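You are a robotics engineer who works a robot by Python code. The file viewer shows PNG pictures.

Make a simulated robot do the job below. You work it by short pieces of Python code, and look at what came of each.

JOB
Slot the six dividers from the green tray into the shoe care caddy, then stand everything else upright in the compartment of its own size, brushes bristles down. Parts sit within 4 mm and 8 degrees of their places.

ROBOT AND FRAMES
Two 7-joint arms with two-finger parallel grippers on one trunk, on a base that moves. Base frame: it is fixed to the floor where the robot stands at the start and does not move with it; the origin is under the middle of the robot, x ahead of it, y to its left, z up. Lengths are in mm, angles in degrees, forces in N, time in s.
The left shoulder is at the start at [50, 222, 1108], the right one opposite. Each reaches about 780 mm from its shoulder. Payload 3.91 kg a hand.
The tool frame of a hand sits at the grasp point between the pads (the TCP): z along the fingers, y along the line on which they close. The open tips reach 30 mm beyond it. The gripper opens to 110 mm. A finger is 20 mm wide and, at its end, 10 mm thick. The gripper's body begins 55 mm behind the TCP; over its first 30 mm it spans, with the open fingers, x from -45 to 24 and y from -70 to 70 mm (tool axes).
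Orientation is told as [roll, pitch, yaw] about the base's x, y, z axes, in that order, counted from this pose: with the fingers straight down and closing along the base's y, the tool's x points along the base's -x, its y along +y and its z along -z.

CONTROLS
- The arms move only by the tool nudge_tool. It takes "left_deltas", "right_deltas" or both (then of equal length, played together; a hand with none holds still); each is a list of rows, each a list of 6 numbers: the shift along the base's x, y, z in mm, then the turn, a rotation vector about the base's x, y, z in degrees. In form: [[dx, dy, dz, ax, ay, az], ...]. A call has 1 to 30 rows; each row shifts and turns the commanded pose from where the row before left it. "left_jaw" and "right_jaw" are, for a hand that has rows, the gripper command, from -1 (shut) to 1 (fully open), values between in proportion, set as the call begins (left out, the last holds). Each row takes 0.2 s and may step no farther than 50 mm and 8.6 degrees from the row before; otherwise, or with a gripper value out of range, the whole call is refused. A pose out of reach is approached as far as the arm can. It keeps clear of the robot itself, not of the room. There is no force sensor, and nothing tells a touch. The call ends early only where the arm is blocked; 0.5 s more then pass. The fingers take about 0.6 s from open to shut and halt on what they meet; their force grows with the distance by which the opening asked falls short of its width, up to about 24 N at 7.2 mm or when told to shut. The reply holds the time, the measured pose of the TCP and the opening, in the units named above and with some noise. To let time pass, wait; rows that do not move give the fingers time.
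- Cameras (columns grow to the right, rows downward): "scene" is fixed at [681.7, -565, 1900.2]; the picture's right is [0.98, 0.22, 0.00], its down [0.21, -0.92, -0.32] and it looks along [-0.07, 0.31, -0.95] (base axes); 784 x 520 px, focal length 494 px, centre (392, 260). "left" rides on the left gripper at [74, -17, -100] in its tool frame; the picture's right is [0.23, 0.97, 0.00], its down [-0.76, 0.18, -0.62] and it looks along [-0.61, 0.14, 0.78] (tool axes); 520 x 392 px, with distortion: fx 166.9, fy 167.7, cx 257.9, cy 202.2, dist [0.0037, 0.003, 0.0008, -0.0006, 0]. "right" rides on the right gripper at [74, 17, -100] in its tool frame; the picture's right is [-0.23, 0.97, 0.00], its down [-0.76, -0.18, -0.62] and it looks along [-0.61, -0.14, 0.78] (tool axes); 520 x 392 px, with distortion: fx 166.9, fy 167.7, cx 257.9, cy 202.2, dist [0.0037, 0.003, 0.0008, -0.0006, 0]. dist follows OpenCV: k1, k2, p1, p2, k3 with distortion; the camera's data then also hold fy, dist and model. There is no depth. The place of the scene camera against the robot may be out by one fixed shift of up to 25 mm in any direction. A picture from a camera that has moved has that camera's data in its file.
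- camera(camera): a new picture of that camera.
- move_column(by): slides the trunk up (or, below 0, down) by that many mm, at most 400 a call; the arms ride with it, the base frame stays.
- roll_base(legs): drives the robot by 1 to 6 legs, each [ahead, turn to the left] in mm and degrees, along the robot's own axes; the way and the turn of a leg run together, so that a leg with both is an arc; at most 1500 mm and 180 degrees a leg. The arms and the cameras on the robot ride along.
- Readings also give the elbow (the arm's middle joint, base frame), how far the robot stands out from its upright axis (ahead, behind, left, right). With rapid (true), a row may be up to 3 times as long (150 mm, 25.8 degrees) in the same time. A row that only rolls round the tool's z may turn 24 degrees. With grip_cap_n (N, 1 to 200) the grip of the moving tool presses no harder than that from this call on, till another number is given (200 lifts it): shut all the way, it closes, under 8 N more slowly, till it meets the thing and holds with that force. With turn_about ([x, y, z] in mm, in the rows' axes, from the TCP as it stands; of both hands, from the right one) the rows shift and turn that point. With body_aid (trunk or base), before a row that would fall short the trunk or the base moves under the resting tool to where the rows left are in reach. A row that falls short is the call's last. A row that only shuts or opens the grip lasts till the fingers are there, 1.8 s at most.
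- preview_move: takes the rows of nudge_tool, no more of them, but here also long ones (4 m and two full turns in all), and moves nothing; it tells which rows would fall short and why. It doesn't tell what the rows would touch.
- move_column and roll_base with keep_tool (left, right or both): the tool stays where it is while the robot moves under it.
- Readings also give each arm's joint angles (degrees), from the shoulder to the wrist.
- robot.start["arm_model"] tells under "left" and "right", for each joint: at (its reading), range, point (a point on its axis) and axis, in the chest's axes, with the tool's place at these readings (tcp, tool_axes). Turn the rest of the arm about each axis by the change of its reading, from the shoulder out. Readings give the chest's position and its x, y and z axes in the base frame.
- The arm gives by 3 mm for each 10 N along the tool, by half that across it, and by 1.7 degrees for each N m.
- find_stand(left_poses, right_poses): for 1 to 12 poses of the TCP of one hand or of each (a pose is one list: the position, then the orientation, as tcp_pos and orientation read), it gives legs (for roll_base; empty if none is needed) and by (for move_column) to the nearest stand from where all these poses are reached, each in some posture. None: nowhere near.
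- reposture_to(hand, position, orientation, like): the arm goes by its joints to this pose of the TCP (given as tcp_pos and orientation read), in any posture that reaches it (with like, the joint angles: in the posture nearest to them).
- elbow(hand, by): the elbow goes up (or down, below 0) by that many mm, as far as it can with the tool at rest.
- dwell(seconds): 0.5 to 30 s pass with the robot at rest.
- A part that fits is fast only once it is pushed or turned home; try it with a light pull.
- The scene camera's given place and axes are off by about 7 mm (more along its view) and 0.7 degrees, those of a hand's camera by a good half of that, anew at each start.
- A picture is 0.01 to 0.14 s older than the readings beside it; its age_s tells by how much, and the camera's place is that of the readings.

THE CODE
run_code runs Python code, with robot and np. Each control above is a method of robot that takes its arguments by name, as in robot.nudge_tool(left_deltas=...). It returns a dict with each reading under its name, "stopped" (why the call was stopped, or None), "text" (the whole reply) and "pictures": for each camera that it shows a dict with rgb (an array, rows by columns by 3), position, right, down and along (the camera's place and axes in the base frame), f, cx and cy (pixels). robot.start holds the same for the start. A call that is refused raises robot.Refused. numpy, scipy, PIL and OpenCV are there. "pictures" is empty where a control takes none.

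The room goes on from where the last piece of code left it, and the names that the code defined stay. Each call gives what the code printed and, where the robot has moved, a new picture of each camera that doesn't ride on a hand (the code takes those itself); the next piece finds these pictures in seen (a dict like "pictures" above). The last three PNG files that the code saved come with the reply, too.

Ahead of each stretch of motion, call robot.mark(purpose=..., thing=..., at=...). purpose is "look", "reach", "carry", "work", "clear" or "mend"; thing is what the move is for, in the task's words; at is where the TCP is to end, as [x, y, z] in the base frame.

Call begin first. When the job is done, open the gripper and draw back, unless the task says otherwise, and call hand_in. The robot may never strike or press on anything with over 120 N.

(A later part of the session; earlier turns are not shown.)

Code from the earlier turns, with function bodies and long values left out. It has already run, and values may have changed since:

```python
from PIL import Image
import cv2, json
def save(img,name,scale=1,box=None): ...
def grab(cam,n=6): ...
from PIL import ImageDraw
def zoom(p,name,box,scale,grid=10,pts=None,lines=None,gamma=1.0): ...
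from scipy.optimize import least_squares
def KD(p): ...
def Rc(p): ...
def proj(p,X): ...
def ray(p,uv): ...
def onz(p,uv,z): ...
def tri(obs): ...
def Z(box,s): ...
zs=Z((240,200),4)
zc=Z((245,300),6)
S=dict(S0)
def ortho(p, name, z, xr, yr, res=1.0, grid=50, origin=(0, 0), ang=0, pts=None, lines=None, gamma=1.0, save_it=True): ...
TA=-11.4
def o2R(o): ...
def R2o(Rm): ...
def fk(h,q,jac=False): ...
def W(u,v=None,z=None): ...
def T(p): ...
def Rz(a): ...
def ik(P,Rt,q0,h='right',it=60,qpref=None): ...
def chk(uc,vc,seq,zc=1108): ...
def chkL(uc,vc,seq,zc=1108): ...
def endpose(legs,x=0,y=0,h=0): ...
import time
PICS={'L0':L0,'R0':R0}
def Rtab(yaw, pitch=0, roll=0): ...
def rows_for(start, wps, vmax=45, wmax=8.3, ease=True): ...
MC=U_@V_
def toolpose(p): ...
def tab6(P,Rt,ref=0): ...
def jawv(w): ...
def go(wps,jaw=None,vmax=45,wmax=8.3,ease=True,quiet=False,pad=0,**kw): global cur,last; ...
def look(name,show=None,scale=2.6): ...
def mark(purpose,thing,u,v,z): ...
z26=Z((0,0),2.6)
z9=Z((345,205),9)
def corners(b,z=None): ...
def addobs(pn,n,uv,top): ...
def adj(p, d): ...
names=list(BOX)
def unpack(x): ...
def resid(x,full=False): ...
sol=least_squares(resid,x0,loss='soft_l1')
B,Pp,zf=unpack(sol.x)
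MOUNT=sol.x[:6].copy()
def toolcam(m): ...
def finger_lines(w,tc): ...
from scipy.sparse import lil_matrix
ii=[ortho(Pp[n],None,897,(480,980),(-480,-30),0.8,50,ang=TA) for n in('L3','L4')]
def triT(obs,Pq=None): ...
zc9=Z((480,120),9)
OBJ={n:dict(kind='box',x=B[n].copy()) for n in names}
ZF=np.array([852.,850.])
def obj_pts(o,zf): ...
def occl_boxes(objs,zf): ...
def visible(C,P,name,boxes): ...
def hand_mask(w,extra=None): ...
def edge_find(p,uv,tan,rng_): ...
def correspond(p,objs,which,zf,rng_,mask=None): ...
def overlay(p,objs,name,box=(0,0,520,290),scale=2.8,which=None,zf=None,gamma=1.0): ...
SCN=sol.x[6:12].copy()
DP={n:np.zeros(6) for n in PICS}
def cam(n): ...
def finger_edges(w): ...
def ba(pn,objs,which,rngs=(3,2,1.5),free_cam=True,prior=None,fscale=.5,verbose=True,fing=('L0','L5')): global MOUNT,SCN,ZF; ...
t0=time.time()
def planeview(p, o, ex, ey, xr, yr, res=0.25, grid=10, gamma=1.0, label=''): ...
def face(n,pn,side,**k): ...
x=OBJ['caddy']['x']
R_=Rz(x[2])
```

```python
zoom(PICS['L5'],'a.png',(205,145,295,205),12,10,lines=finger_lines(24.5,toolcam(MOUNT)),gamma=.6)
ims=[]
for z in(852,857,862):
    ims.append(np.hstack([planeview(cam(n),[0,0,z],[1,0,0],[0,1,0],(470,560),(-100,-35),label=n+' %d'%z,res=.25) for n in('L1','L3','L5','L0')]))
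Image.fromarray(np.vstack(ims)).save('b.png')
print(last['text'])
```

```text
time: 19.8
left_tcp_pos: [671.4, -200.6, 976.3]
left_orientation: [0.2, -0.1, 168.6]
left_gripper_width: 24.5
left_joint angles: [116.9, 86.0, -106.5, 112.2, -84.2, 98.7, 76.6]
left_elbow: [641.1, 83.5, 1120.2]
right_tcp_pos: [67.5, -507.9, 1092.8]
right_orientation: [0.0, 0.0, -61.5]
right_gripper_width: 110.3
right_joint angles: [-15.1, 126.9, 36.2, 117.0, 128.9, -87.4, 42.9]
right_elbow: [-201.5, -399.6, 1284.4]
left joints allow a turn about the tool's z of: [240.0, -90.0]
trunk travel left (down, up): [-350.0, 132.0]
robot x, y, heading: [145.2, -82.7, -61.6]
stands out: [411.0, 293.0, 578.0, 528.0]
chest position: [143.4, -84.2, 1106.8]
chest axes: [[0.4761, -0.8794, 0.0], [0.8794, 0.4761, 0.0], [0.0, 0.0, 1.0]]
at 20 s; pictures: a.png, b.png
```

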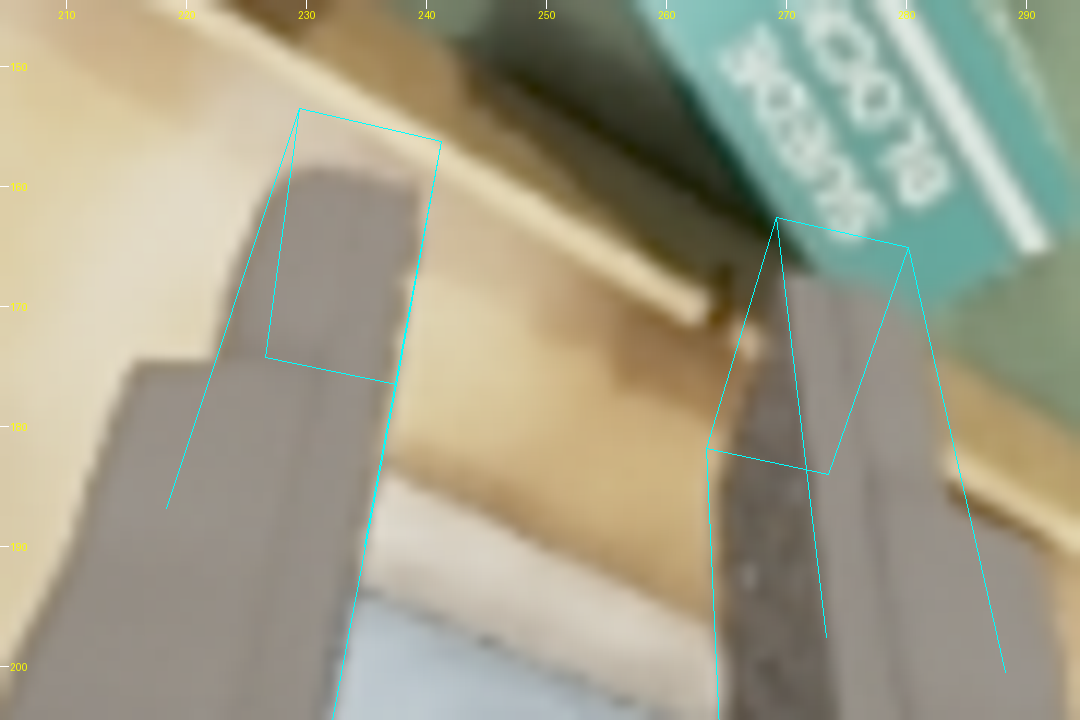

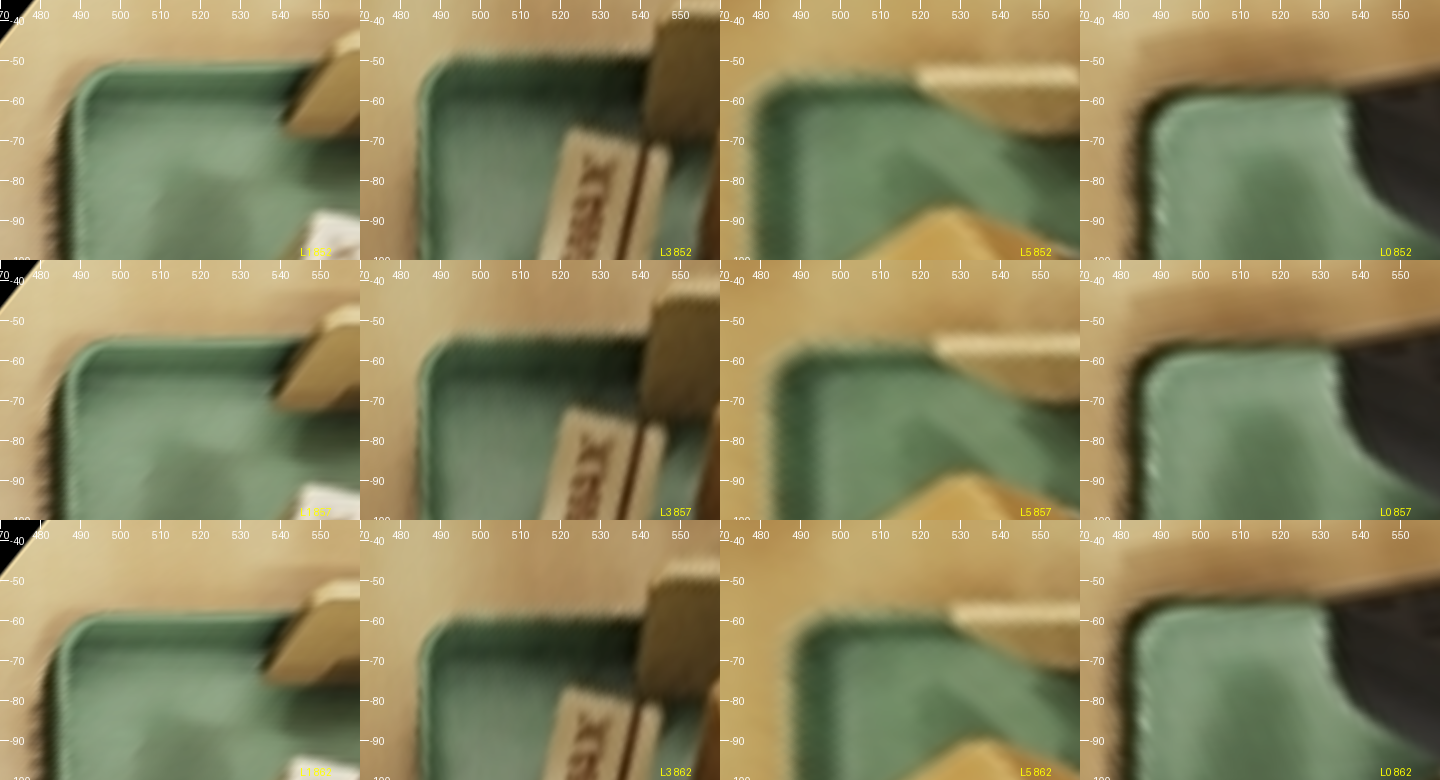

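```python
z5=Z((110,135),5);z12=Z((205,145),12)
FO=[((10,12.25,30),z12(780,272)),((-10,12.25,30),z12(718,480)),((10,-12.25,30),z12(420,182)),((-10,-55,30),z5(382,165)),((10,-55,30),z5(378,68)),((10,55,30),z5(1033,216)),((-10,55,30),z5(990,298))]
def fr(d): 
    m=MOUNT.copy();m[:3]+=MC@np.array([d[1],0,d[0]]) if len(d)>1 else MC@np.array([0,0,d[0]])
    return (proj(toolcam(m),[f[0] for f in FO])-np.array([f[1] for f in FO])).ravel()
s1_=least_squares(fr,[0.]);print(s1_.x,s1_.fun);s2_=least_squares(fr,[0.,0.]);print(s2_.x,s2_.fun)
```

```text
[6.5] [ 0.1 -1.1 -0.8  1.2  1.2 -0.1  1.   2.5  1.1 -0.7  0.6 -1.1 -0.2  0.6]
[ 6.8 -0.2] [ 0.2 -1.2 -0.7  1.2  1.2 -0.2  0.9  2.5  1.  -0.9  0.8 -1.2 -0.1  0.6]
at 20 s; pictures: none, as the robot has not moved
```

```python
DZ=5.5
MOUNT[:3]+=MC@np.array([0,0,DZ]);SCN[:3]+=Rc(S)@np.array([0,0,-DZ]);ZF=ZF-DZ
for n,o in OBJ.items():
    o['x'][5]-=DZ
    if o['kind']=='cyl':o['x'][3]-=DZ
    if o['kind']=='caddy':o['x'][7]-=DZ
def toolof(n):
    p=adj(PICS[n],DP.get(n,np.zeros(6)));return tab6(*toolpose(p),PICS[n].get('cmd',[0]*4)[3])
def locate(n,which,rngs=(3,2,1.5),sp=.7,sr=.12,objs=None,verbose=True):
    objs=objs or OBJ;d=np.zeros(6);mask=hand_mask(PICS[n]['w'],PICS[n].get('held'))
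    for rg in rngs:
        DP[n]=d;co=correspond(cam(n),objs,which,ZF,rg,mask)
        if not co: print('nothing seen');break
        P=np.vstack([W(obj_pts(objs[m],ZF)[0][c[0]]) for m,c in co.items()]);q,nr,wt=[np.concatenate([c[k] for c in co.values()]) for k in(1,2,3)]
        def f(d):
            e=((proj(adj(adj(PICS[n],d),MOUNT),P)-q)*nr).sum(1)*wt/.5
            return np.r_[np.sign(e)*np.sqrt(np.log1p(e*e)),d/np.array([sp]*3+[sr]*3)]
        s=least_squares(f,d);d=s.x
    DP[n]=d;t=toolof(n)
    if verbose and co: print(n,'located',t.round(2).tolist(),'n',len(P),'rms %.2f'%(s.fun[:-6].std()*.5))
    return t
OFF=np.array([.4,1.5,1.2,0,0,.2])
def goto(wps,**k):
    if np.isscalar(wps[0]): wps=[wps]
    return go([np.array(list(w)+[0]*(6-len(w)),float)-OFF for w in wps],**k)
goto((700,-64.2,912,180.3),jaw=14,vmax=30)
look('L8');locate('L8',[n for n in OBJ]);overlay(cam('L8'),OBJ,'a.png')
zoom(PICS['L8'],'b.png',(205,110,305,235),8,10,gamma=.7)
```

```text
t 20.9 cmd [699.6 -65.7 910.8 180.3   0.   -0.2] meas [699.5 -64.9 911.3 180.1  -0.2  -0.3] w 14.2 q [108.9, 86.2, -110.5, 112.4, -89.2, 88.3, 76.1]
L8 tool from camera [698.26, -65.29, 911.82, 180.05, -0.39, -0.32]
L8 located [699.7, -63.91, 912.28, 180.11, -0.22, -0.36] n 179 rms 0.33
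at 21 s; pictures: scene, a.png, b.png
```

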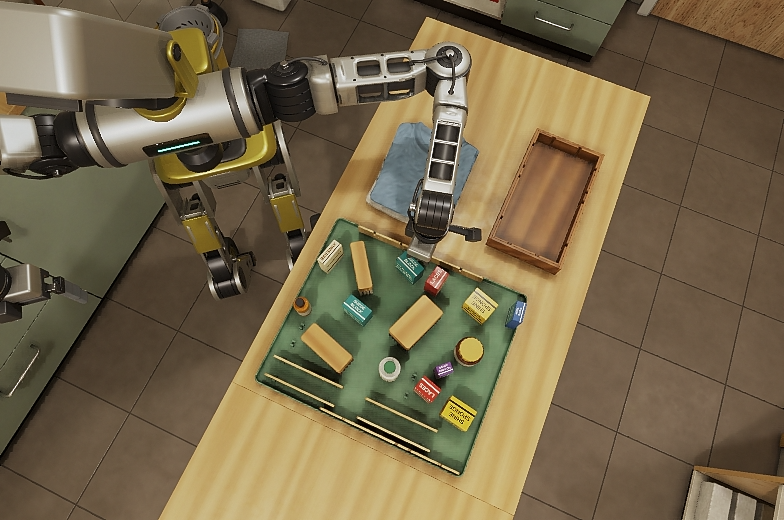

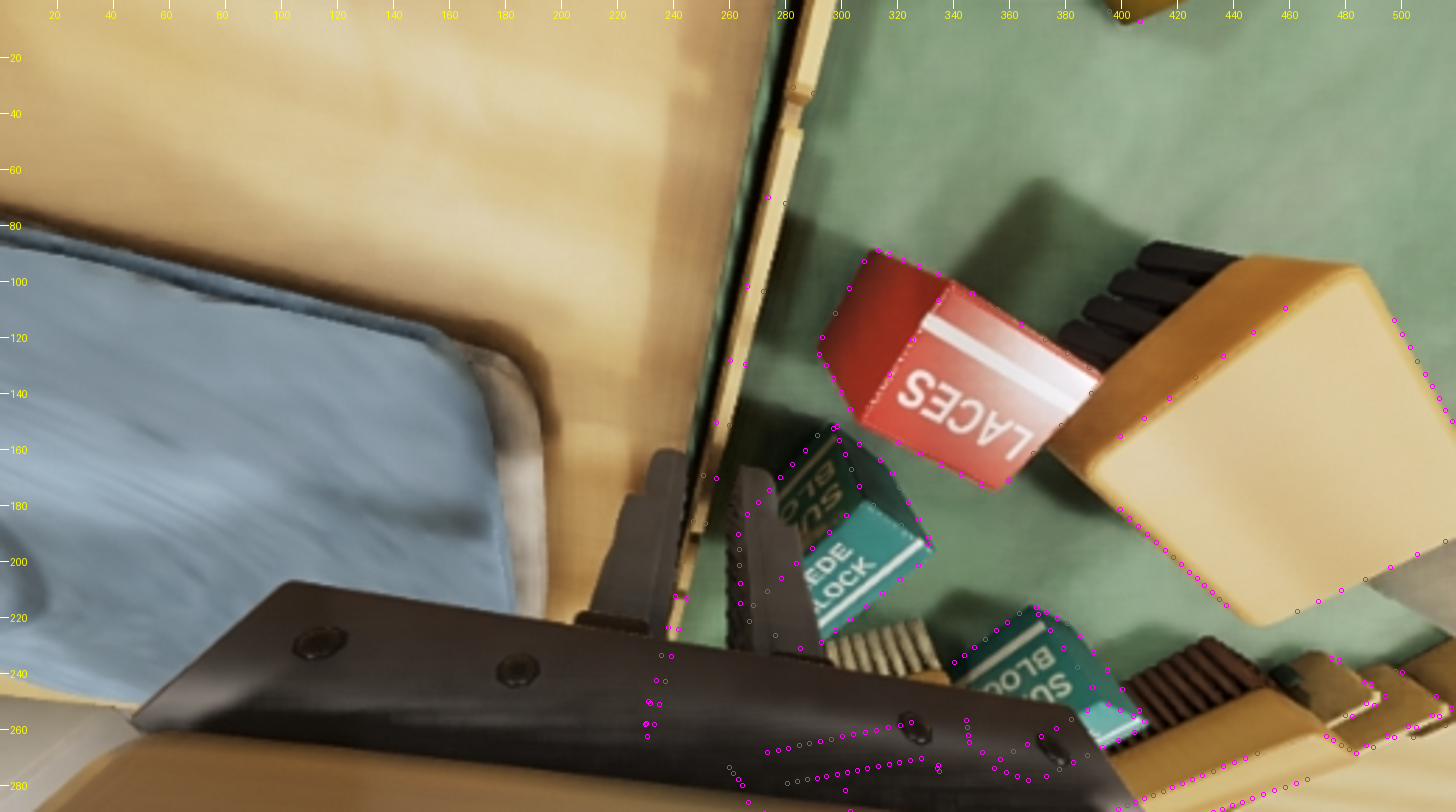

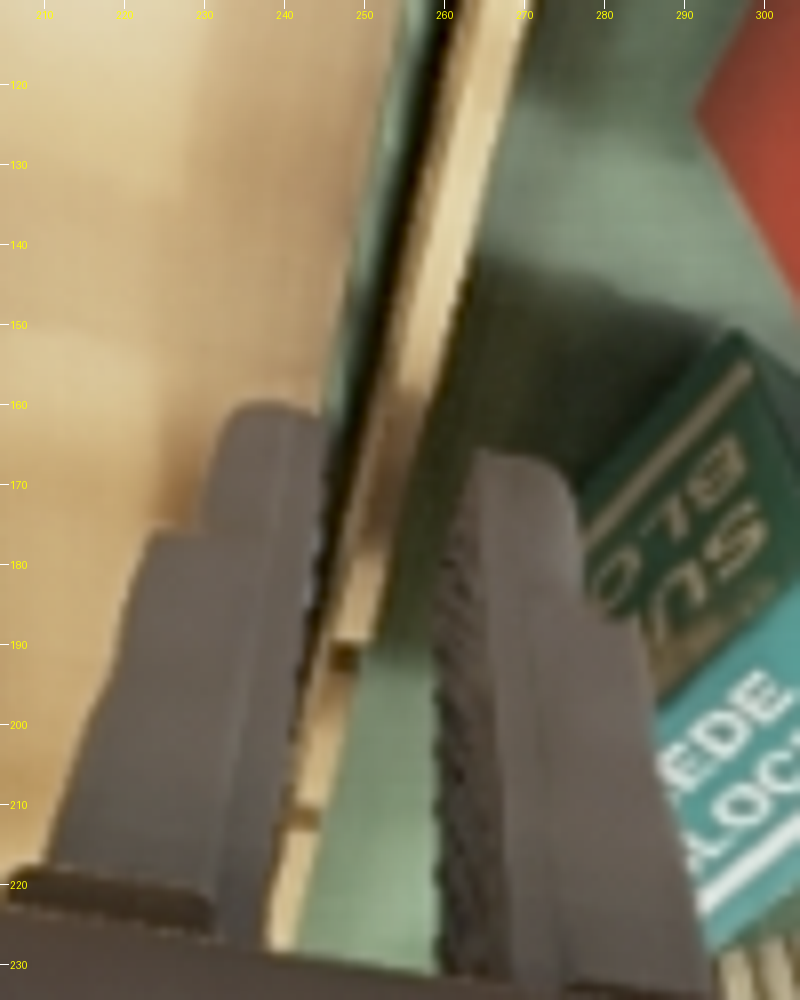

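```python
OFF=np.array([0,1.4,1.0,-.15,-.15,0])
goto((700,-64.2,891,180.3),vmax=20)
r=robot.nudge_tool(left_deltas=[[0]*6],left_jaw=-1);last=r;print(r['left_gripper_width'],tab6(np.array(r['left_tcp_pos']),o2R(r['left_orientation']),180))
look('L9');locate('L9',[n for n in OBJ if n!='A']);overlay(cam('L9'),OBJ,'a.png')
```

```text
t 21.8 cmd [700.  -65.6 890.  180.5   0.1   0. ] meas [699.  -64.8 890.9 180.6   0.4  -0.1] w 14.2 q [106.0, 86.2, -112.5, 112.6, -91.9, 83.6, 77.0]
2.9 [699.  -64.7 890.9 180.6   0.4  -0.1]
L9 tool from camera [699.22, -64.44, 890.63, 180.54, 0.35, -0.05]
L9 located [699.68, -63.8, 891.0, 180.55, 0.38, -0.07] n 140 rms 0.28
at 22 s; pictures: scene, a.png
```

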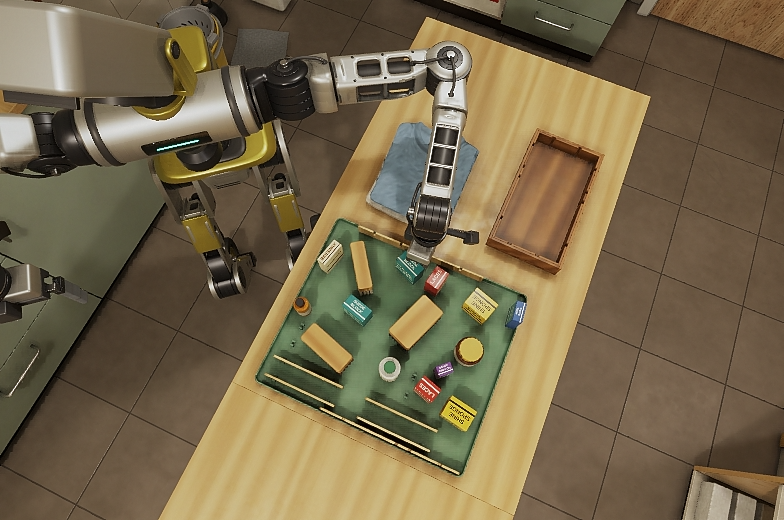

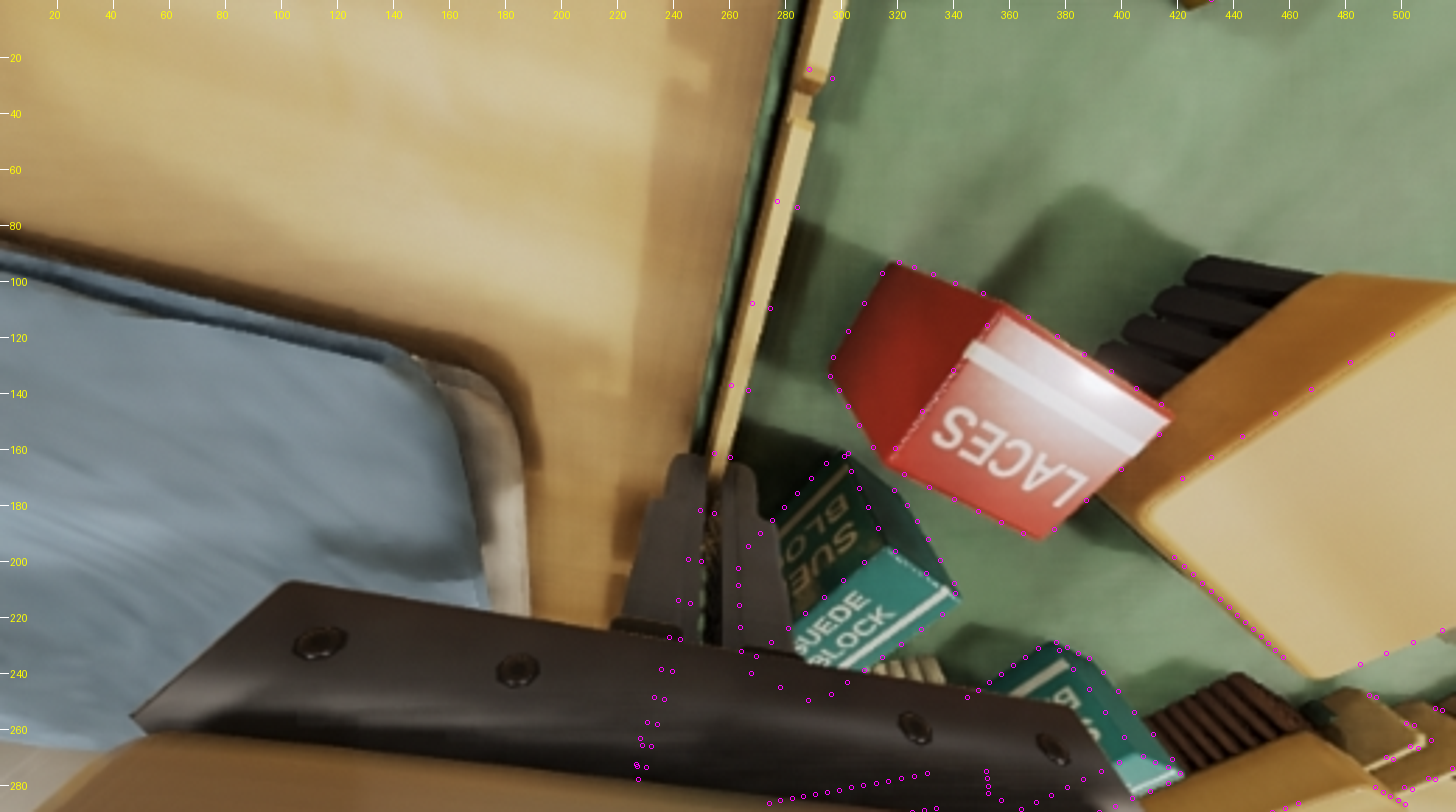

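```python
def cad(cu,cv):
    x=OBJ['caddy']['x'];return (np.array([x[0],x[1],0])+Rz(x[2])@np.array([cu,cv,0]))[:2]
def held_pts(x0,x1,z0,z1,w=4): return [[x,y,z] for x in(x0,x1) for y in(-w/2,w/2) for z in(z0,z1)]
mark('carry','long divider',*cad(-38,-11.2),899)
goto([(700,-64.2,925,180.3),(700,-64.2,975,180.3)],vmax=30,quiet=True)
goto((815,45,990,120));look('L10','a.png')
goto((858,115,1000,93));look('L11','b.png')
goto((*cad(-38,-11.2),990,89,.38));look('L12','c.png')
for n in('L10','L11','L12'):PICS[n]['held']=held_pts(-150,120,17,48)
```

```text
t 26.5 cmd [815.   43.6 989.  120.2   0.1   0. ] meas [816.5  43.7 990.2 120.    0.4   0.1] w 2.9 q [110.1, 90.3, -96.8, 84.4, -91.2, 103.0, -15.7]
L10 tool from camera [814.96, 44.15, 989.84, 120.1, 0.3, 0.1]
t 28.0 cmd [858.  113.6 999.   93.2   0.1   0. ] meas [ 857.8  115.5 1000.3   93.3    0.1   -0.2] w 2.9 q [109.6, 90.2, -93.2, 68.4, -96.4, 105.0, -59.0]
L11 tool from camera [857.51, 114.74, 1000.53, 93.41, 0.09, -0.19]
t 28.9 cmd [862.9 164.7 989.   89.2   0.5   0. ] meas [862.5 165.5 990.4  89.1   0.6   0. ] w 2.9 q [108.8, 93.4, -92.0, 63.1, -98.1, 104.2, -71.9]
L12 tool from camera [862.65, 165.22, 989.36, 89.13, 0.66, -0.01]
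at 29 s; pictures: scene, a.png, b.png, c.png
```

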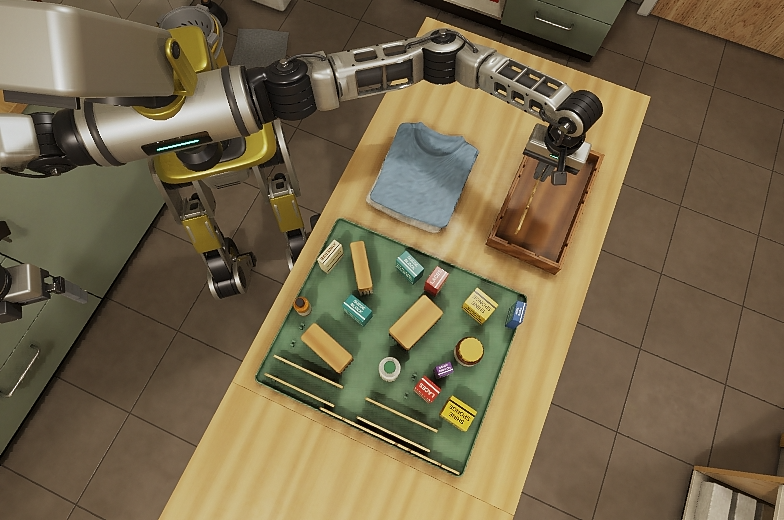

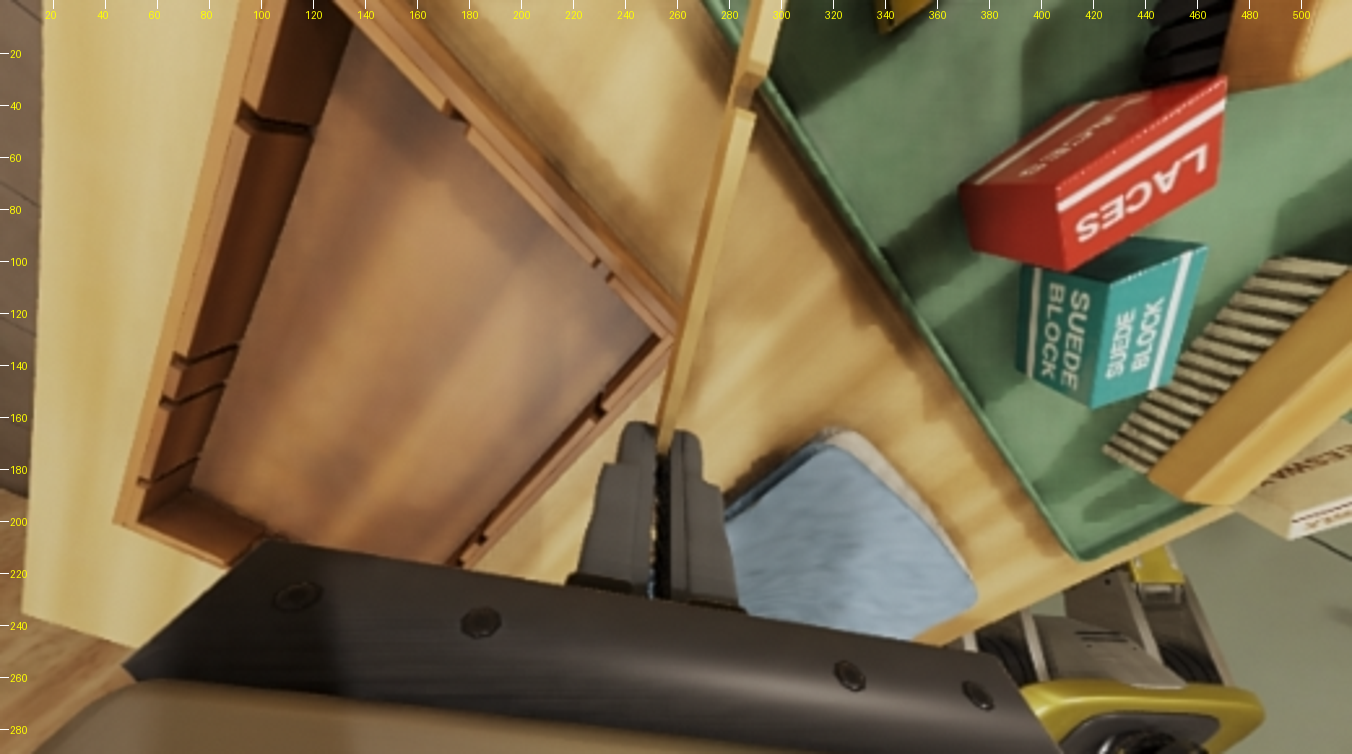

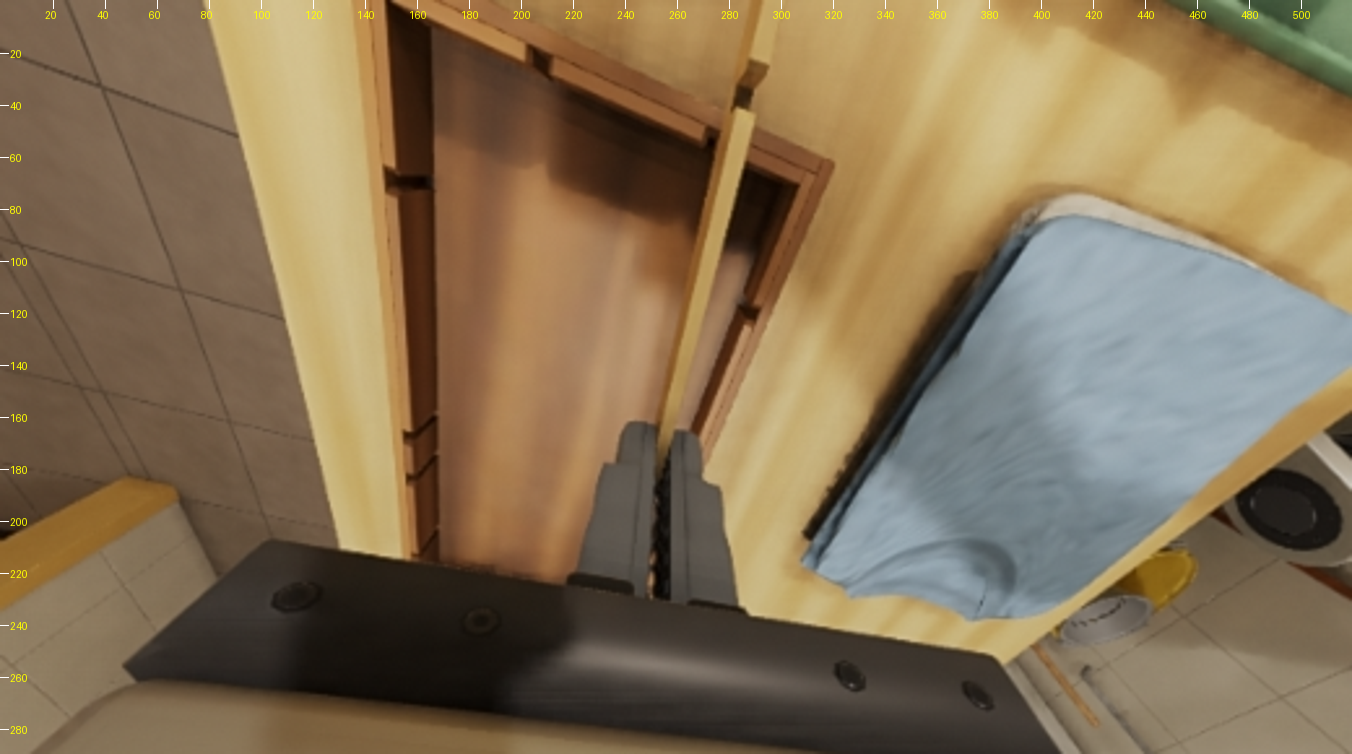

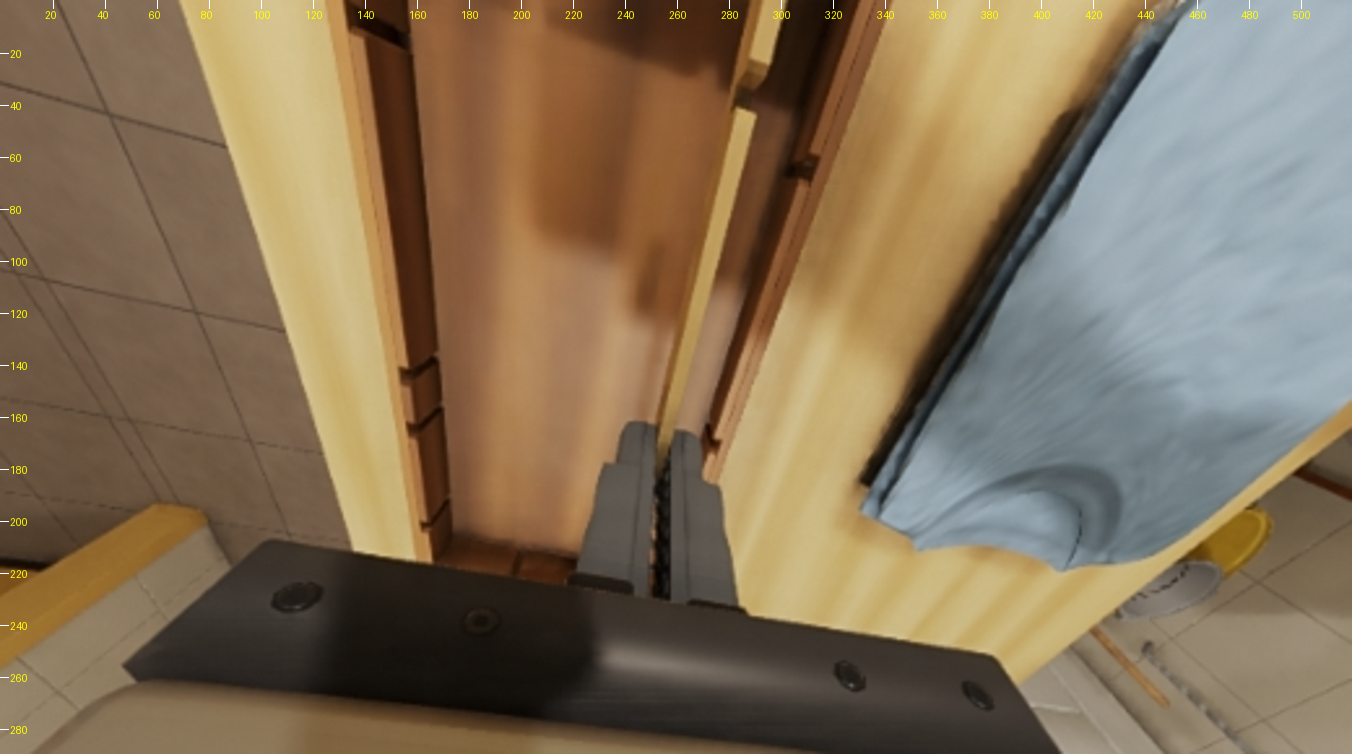

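```python
_obj_pts=obj_pts
def obj_pts(o,zf):
    P,P2=_obj_pts(o,zf)
    if o['kind']=='caddy' and len(o['x'])>8:
        x=o['x'];hu,hv=x[3]/2-x[6],x[4]/2-x[6];zz=np.linspace(x[7]+4,x[5]-7,4);Q=[]
        for s in(1,-1):
            for e in(1,-1):
                for sv in x[8:12]: Q+=[[s*hu,sv+e*x[14]/2,z] for z in zz]
                for su in x[12:14]: Q+=[[su+e*x[14]/2,s*hv,z] for z in zz]
        Q=np.array(Q)@Rz(x[2]).T+[x[0],x[1],0]
        P=np.vstack([P,Q]);P2=np.vstack([P2,Q+[0,0,.01]])
    return P,P2
OBJ['caddy']['x']=np.r_[OBJ['caddy']['x'][:8],108.3,43.7,16.3,-96.8,-38,25.7,5.2]
OBJ['caddy']['nn']=[20,36]
from scipy.optimize._numdiff import approx_derivative,group_columns
def ba(pn,objs,which,rngs=(3,2,1.5),free_cam=True,prior=None,fscale=.5,verbose=True,fing=('L0','L5'),skip={}):
    global MOUNT,SCN,ZF
    x00={n:objs[n]['x'].copy() for n in which};hp=[n for n in pn if not n.startswith('S')]
    for rg in rngs:
        co={n:correspond(cam(n),objs,[m for m in which if m not in skip.get(n,())],ZF,rg*(.6 if n.startswith('S') else 1),PICS[n].get('mask') if n.startswith('S') else hand_mask(PICS[n]['w'],PICS[n].get('held'))) for n in pn}
        fo=[]
        if free_cam:
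          for n in fing:
            P=finger_edges(PICS[n]['w']);tc=toolcam(MOUNT);uv=proj(tc,P);t=proj(tc,P+[0,0,.01])-uv;t/=np.linalg.norm(t,axis=1)[:,None]
            q,nr,good,g=edge_find(PICS[n],uv,t,max(rg,2.5));fo.append((P[good],q[good],nr[good]))
        sl={};o=14+6*len(hp)
        for n in which: sl[n]=slice(o,o+len(objs[n]['x']));o+=len(objs[n]['x'])
        x0=np.r_[MOUNT,SCN,ZF,np.concatenate([DP.get(n,np.zeros(6)) for n in hp]+[objs[n]['x'] for n in which])]
        blocks=[]
        def f(x,rec=False):
            r=[];pts={n:W(obj_pts(dict(objs[n],x=x[sl[n]]),x[12:14])[0]) for n in which}
            for n in pn:
                if n.startswith('S'): p=adj(PICS[n],x[6:12]);cc=list(range(6,12))
                else: i=14+6*hp.index(n);p=adj(adj(PICS[n],x[i:i+6]),x[:6]);cc=list(range(6))+list(range(i,i+6))
                if not co[n]: continue
                uv=proj(p,np.vstack([pts[m][c[0]] for m,c in co[n].items()]));k=0
                for m,(idx,q,nr,wt) in co[n].items():
                    e=((uv[k:k+len(idx)]-q)*nr).sum(1)*wt/fscale*(1 if not n.startswith('S') else .8);k+=len(idx)
                    e=np.sign(e)*np.sqrt(np.log1p(e*e));r.append(e)
                    if rec: blocks.append((len(e),cc+[12,13]+list(range(sl[m].start,sl[m].stop))))
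            for P,q,nr in fo:
                e=((proj(toolcam(x[:6]),P)-q)*nr).sum(1)/.5;r.append(e)
                if rec: blocks.append((len(e),list(range(6))))
            if free_cam:
                r.append(np.array([((x[:3]@MC)[2]-1.74)/.1]))
                if rec: blocks.append((1,[0,1,2]))
            ref=np.r_[np.zeros(12) if free_cam else x0[:12],x0[12:14],np.zeros(6*len(hp)),np.concatenate([x00[n] for n in which])]
            sg=np.r_[[5,5,5,.3,.3,.3,12,12,12,.7,.7,.7,2,2] if free_cam else [.01]*14,np.tile([.35,.35,.35,.06,.06,.06],len(hp)),np.concatenate([(prior or {}).get(n,np.full(len(x00[n]),4.)) for n in which])]
            r.append((x-ref)/sg)
            return np.concatenate(r)
        r0=f(x0,True);J=lil_matrix((len(r0),len(x0)),dtype=int);k=0
        for m,cc in blocks:
            for c in cc: J[k:k+m,c]=1
            k+=m
        for i in range(len(x0)): J[k+i,i]=1
        grp=group_columns(J.tocsc());x=x0.copy();lam=1e-4;c0=(r0**2).sum();rr=r0
        for it in range(10):
            Jm=approx_derivative(f,x,method='2-point',abs_step=1e-4,f0=rr,sparsity=(J.tocsc(),grp)).toarray();H=Jm.T@Jm;g=Jm.T@rr
            for tr in range(5):
                dx=-np.linalg.solve(H+lam*np.diag(np.diag(H)),g);r1=f(x+dx)
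                if (r1**2).sum()<c0: x=x+dx;rr=r1;lam*=.1;break
                lam*=20
            c1=(rr**2).sum()
            if c0-c1<1e-4*c0:break
            c0=c1
        if free_cam: MOUNT=x[:6].copy();SCN=x[6:12].copy();ZF=x[12:14].copy()
        for i,n in enumerate(hp): DP[n]=x[14+6*i:20+6*i].copy()
        for n in which: objs[n]['x']=x[sl[n]].copy()
    sd=np.sqrt(np.diag(np.linalg.inv(H)))
    if verbose:
        print('n',k,'rms %.3f'%(np.sqrt((rr[:k]**2).mean())*fscale),'mount',MOUNT.round(2).tolist(),sd[:6].round(2).tolist(),'ZF',ZF)
        for n in which: print('%-7s'%n,objs[n]['x'].round(2).tolist(),'sd',sd[sl[n]].round(1).tolist())
ALL=['S','L0','L1']+['L%d'%i for i in range(3,13)]
ba(ALL,OBJ,list(OBJ),rngs=(3,2,1.5),skip={n:('A',) for n in('L9','L10','L11','L12')})
for n in ALL[3:]:print(n,DP[n].round(2).tolist(),toolof(n).round(2).tolist())
overlay(cam('L10'),OBJ,'a.png',(0,0,300,240),4.5,['caddy']);overlay(cam('L11'),OBJ,'b.png',(110,0,350,240),4.5,['caddy']);overlay(cam('L12'),OBJ,'c.png',(110,0,350,240),4.5,['caddy'])
```

```text
n 5383 rms 0.243 mount [4.25, 2.93, 4.56, -0.06, 0.17, -0.22] [0.1, 0.12, 0.11, 0.03, 0.03, 0.04] ZF [843.6 841.3]
bees    [517.1, -156.95, 76.91, 56.65, 16.8, 908.98] sd [0.2, 0.2, 0.2, 0.2, 0.2, 0.2]
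suede1  [683.2, -108.32, -22.21, 56.12, 30.34, 898.73] sd [0.2, 0.1, 0.2, 0.2, 0.1, 0.2]
laces1  [747.77, -114.74, 78.54, 41.91, 30.33, 906.91] sd [0.1, 0.2, 0.2, 0.1, 0.1, 0.2]
shine1  [852.38, -124.45, -17.28, 56.45, 42.53, 894.58] sd [0.2, 0.2, 0.2, 0.2, 0.2, 0.4]
blue    [926.56, -113.91, -83.0, 42.67, 18.03, 912.81] sd [0.4, 0.3, 0.8, 0.4, 0.6, 0.4]
suede2  [621.7, -240.33, -15.26, 55.97, 30.28, 898.84] sd [0.2, 0.2, 0.2, 0.2, 0.1, 0.2]
purple  [831.63, -279.85, 42.49, 30.36, 17.03, 902.35] sd [0.3, 0.3, 0.6, 0.3, 0.3, 0.5]
laces2  [817.16, -329.66, -16.99, 42.54, 30.8, 906.01] sd [0.3, 0.2, 0.3, 0.4, 0.2, 0.5]
shine2  [890.78, -345.79, -8.99, 56.61, 42.86, 893.44] sd [0.4, 0.3, 0.3, 0.4, 0.2, 0.5]
brN     [589.16, -152.02, -54.42, 105.8, 30.61, 897.92] sd [0.2, 0.2, 0.2, 0.3, 0.2, 0.2]
brL     [743.42, -215.3, 69.49, 106.26, 56.07, 898.04] sd [0.2, 0.2, 0.1, 0.2, 0.1, 0.2]
brM     [599.37, -338.73, -16.01, 105.49, 43.34, 897.21] sd [0.3, 0.2, 0.2, 0.3, 0.2, 0.2]
A       [688.68, -64.65, 0.17, 296.98, 4.23, 872.8] sd [0.2, 0.2, 0.1, 0.4, 0.1, 0.3]
B       [785.82, -447.63, 0.24, 295.94, 4.12, 870.84] sd [0.7, 0.3, 0.1, 1.3, 0.3, 0.4]
s1      [583.94, -394.44, 0.16, 155.3, 4.46, 873.17] sd [0.3, 0.3, 0.1, 0.5, 0.2, 0.3]
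s2      [583.78, -434.04, 0.19, 155.57, 4.37, 872.44] sd [0.3, 0.3, 0.1, 0.4, 0.2, 0.3]
s3      [789.05, -393.66, 0.43, 153.98, 4.28, 872.8] sd [0.6, 0.3, 0.2, 0.9, 0.2, 0.4]
s4      [789.6, -433.3, 0.24, 154.66, 4.79, 872.63] sd [0.6, 0.3, 0.2, 1.1, 0.3, 0.4]
caddy   [902.18, 176.31, -1.13, 167.81, 309.65, 884.65, 9.78, 851.04, 109.5, 45.38, 17.27, -96.83, -38.08, 26.1, 5.07] sd [0.2, 0.4, 0.0, 0.2, 0.4, 0.3, 0.0, 0.3, 0.5, 0.3, 0.3, 0.2, 0.3, 0.5, 0.2]
bottO   [512.42, -279.39, 15.07, 894.5, 8.63, 912.47] sd [0.2, 0.2, 0.1, 4.0, 0.1, 0.2]
bottW   [732.66, -323.33, 21.3, 904.5, 11.64, 920.65] sd [0.2, 0.2, 0.2, 4.0, 0.1, 0.3]
jar     [866.82, -222.78, 28.26, 887.5, 23.49, 900.1] sd [0.4, 0.3, 0.3, 4.0, 0.2, 0.5]
L3 [0.4, 0.09, 0.38, -0.01, 0.02, -0.02] [560.35, -338.21, 1039.25, 0.33, -0.05, 0.08]
L4 [0.73, -0.27, -0.99, 0.07, 0.05, 0.13] [689.65, -229.26, 1030.03, 60.05, -0.17, 0.03]
L5 [0.9, -0.23, 0.03, -0.05, -0.05, 0.03] [719.05, -107.96, 1020.79, 109.94, -0.06, -0.07]
L6 [0.01, -0.47, 0.04, 0.06, -0.02, -0.04] [714.39, -67.92, 1001.18, 144.88, 0.29, -0.08]
L7 [0.38, -0.84, -0.0, 0.02, 0.01, -0.08] [696.98, -63.51, 975.78, 180.02, -0.04, 0.18]
L8 [-0.68, -0.82, -0.83, 0.1, 0.02, -0.06] [699.41, -64.36, 911.82, 180.1, -0.3, -0.36]
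L9 [-0.26, -0.17, -0.25, 0.01, 0.01, -0.02] [699.47, -64.12, 890.71, 180.56, 0.36, -0.06]
L10 [-0.17, 0.21, -0.89, 0.01, 0.01, 0.01] [815.34, 43.95, 990.65, 120.1, 0.32, 0.11]
L11 [0.42, -0.42, 0.38, 0.01, 0.06, 0.03] [857.02, 114.49, 999.96, 93.42, 0.11, -0.13]
L12 [0.78, 0.24, -0.05, -0.01, 0.13, -0.02] [861.57, 165.18, 989.56, 89.23, 0.66, 0.08]
at 29 s; pictures: a.png, b.png, c.png
```

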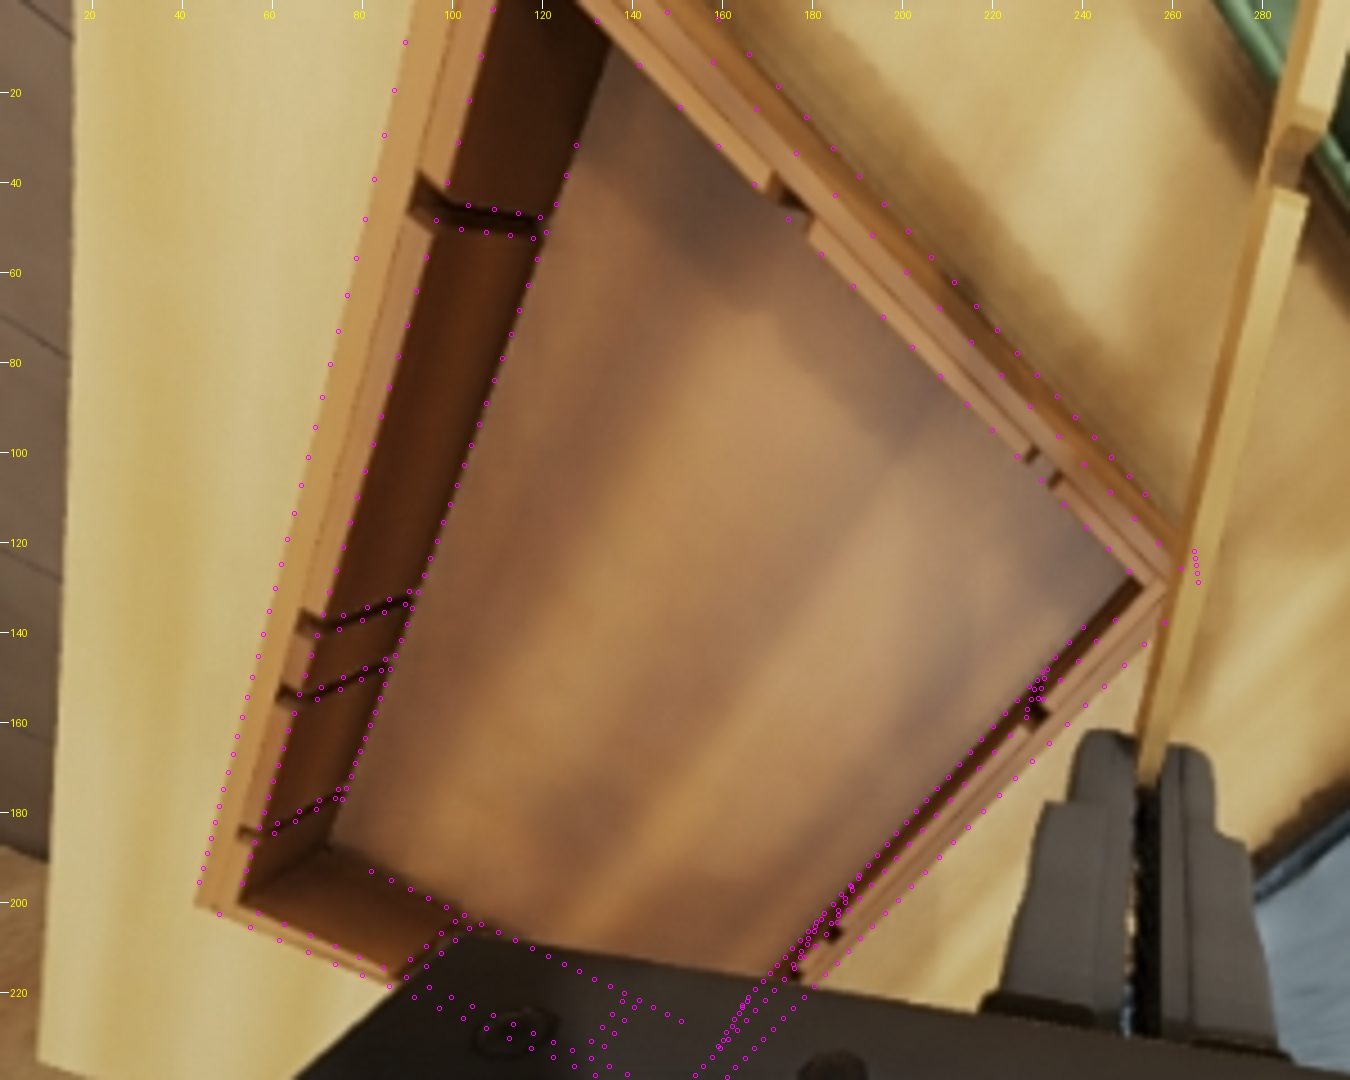

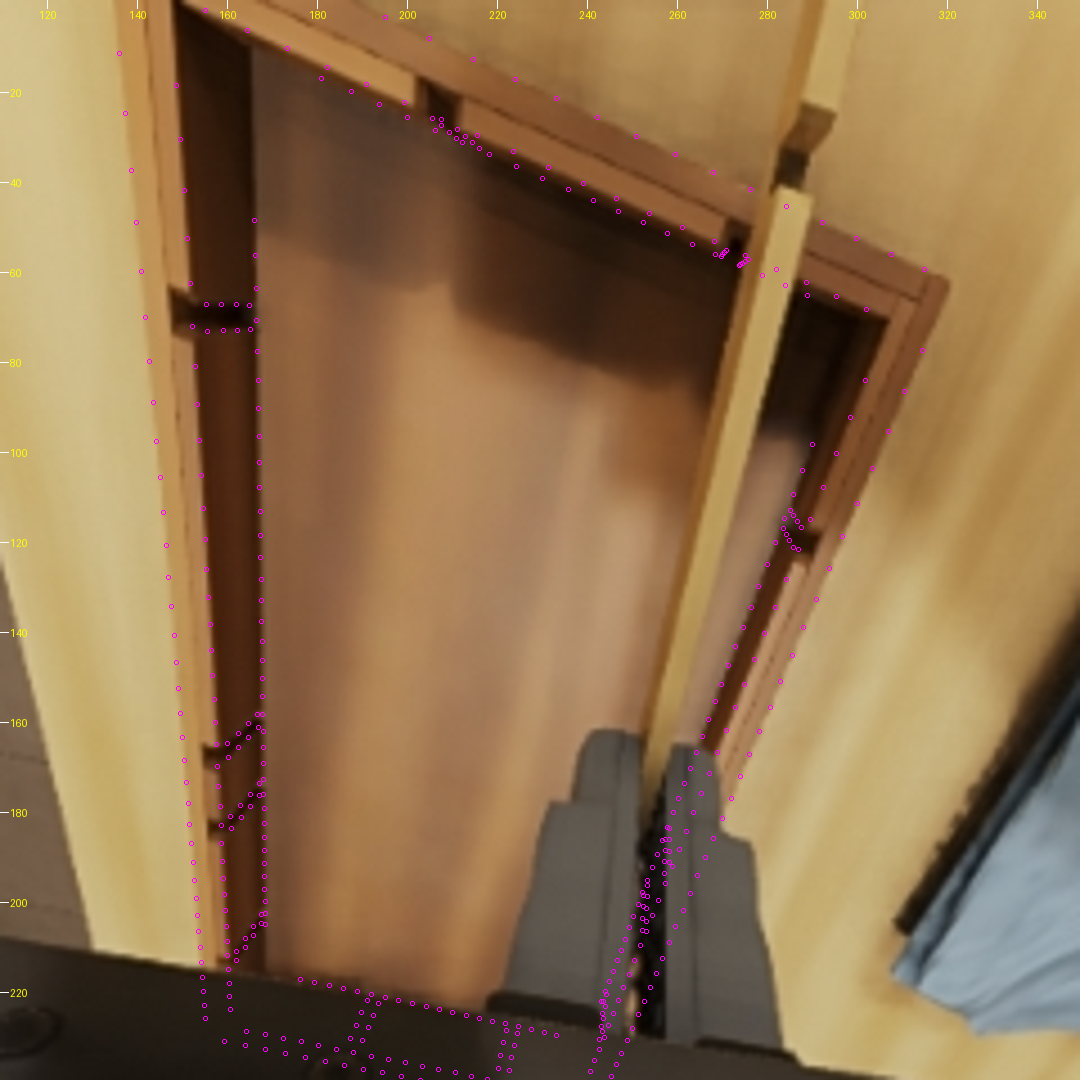

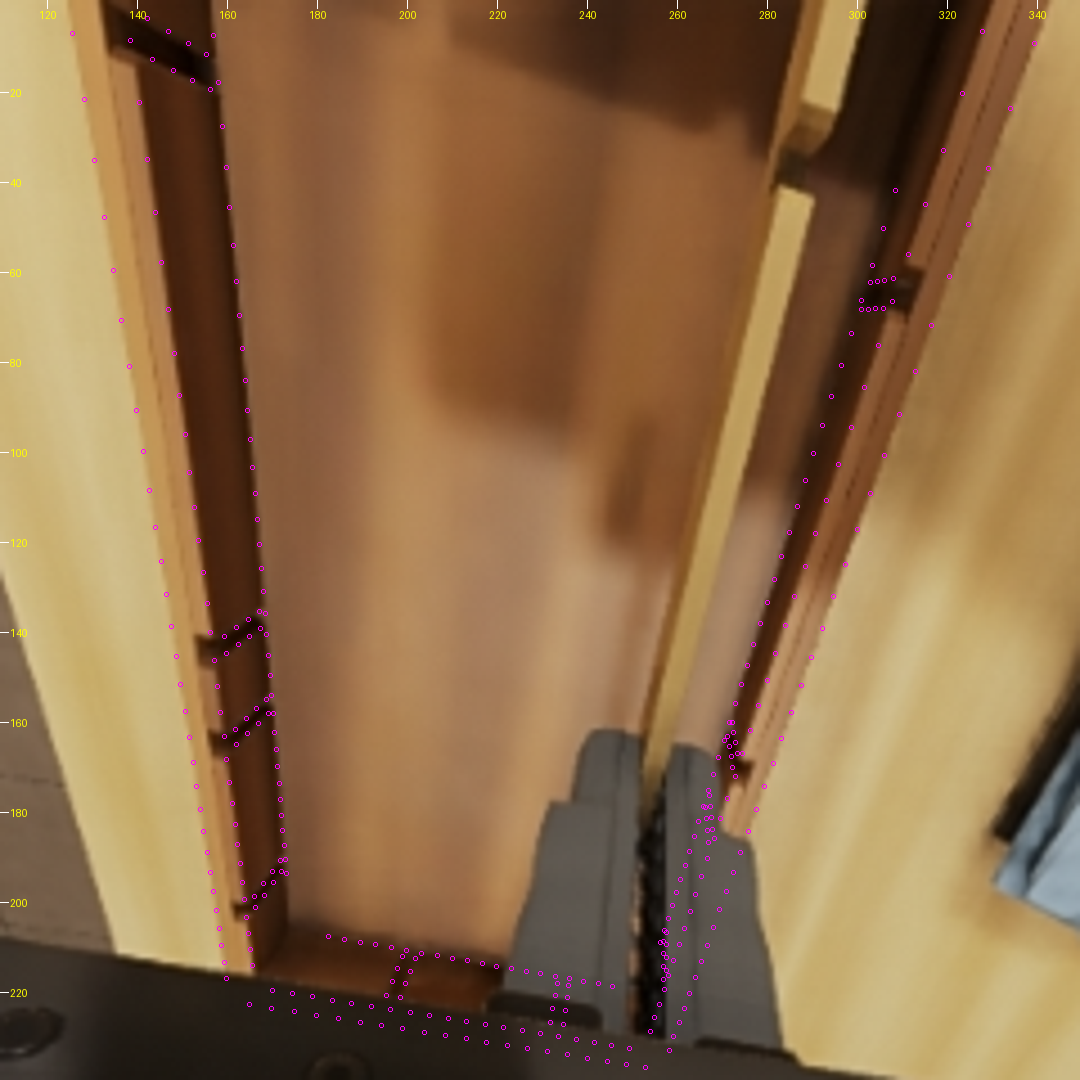

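```python
def toolview(n,o,ex,ey,xr,yr,**k):
    p=toolcam(MOUNT);p['rgb']=PICS[n]['rgb'];q=dict(p)
    q['position']=W(p['position']);q['right'],q['down'],q['along']=[W(p[a]) for a in('right','down','along')]
    return planeview(q,o,ex,ey,xr,yr,label=n,**k)
def held_fit(n,ztop,x0=15,x1=75,th=4.2):
    # y offset and yaw of the held plate from its two top edges
    tc=toolcam(MOUNT);xs=np.linspace(x0,x1,14);out=[]
    P=np.c_[xs,np.full(14,th/2),np.full(14,ztop)];uv=proj(tc,P);t=proj(tc,P+[.01,0,0])-uv;t/=np.linalg.norm(t,axis=1)[:,None]
    for s in(1,-1):
        P=np.c_[xs,np.full(14,s*th/2),np.full(14,ztop)];uv=proj(tc,P)
        q,nr,good,g=edge_find(PICS[n],uv,t,1.8);Q=onz(tc,q[good],ztop);out.append(np.polyfit(Q[:,0],Q[:,1],1))
    out=np.array(out);print(n,'edges: slope deg',np.degrees(out[:,0]).round(2),'y at x=45',(out[:,1]+45*out[:,0]).round(2));return out
np.set_printoptions(precision=2)
for n in('L9','L10','L11','L12'):held_fit(n,17.7)
Image.fromarray(np.vstack([toolview(n,[0,0,17.4],[1,0,0],[0,1,0],(0,110),(-9,9),res=.08,grid=5) for n in('L9','L10','L11','L12')])).save('a.png')
```

```text
L9 edges: slope deg [-0.01  0.03] y at x=45 [ 2.05 -2.07]
L10 edges: slope deg [-0.35  0.05] y at x=45 [ 1.88 -2.04]
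L11 edges: slope deg [0.34 0.01] y at x=45 [ 1.82 -2.07]
L12 edges: slope deg [0.34 0.03] y at x=45 [ 1.8  -2.06]
at 29 s; pictures: a.png
```

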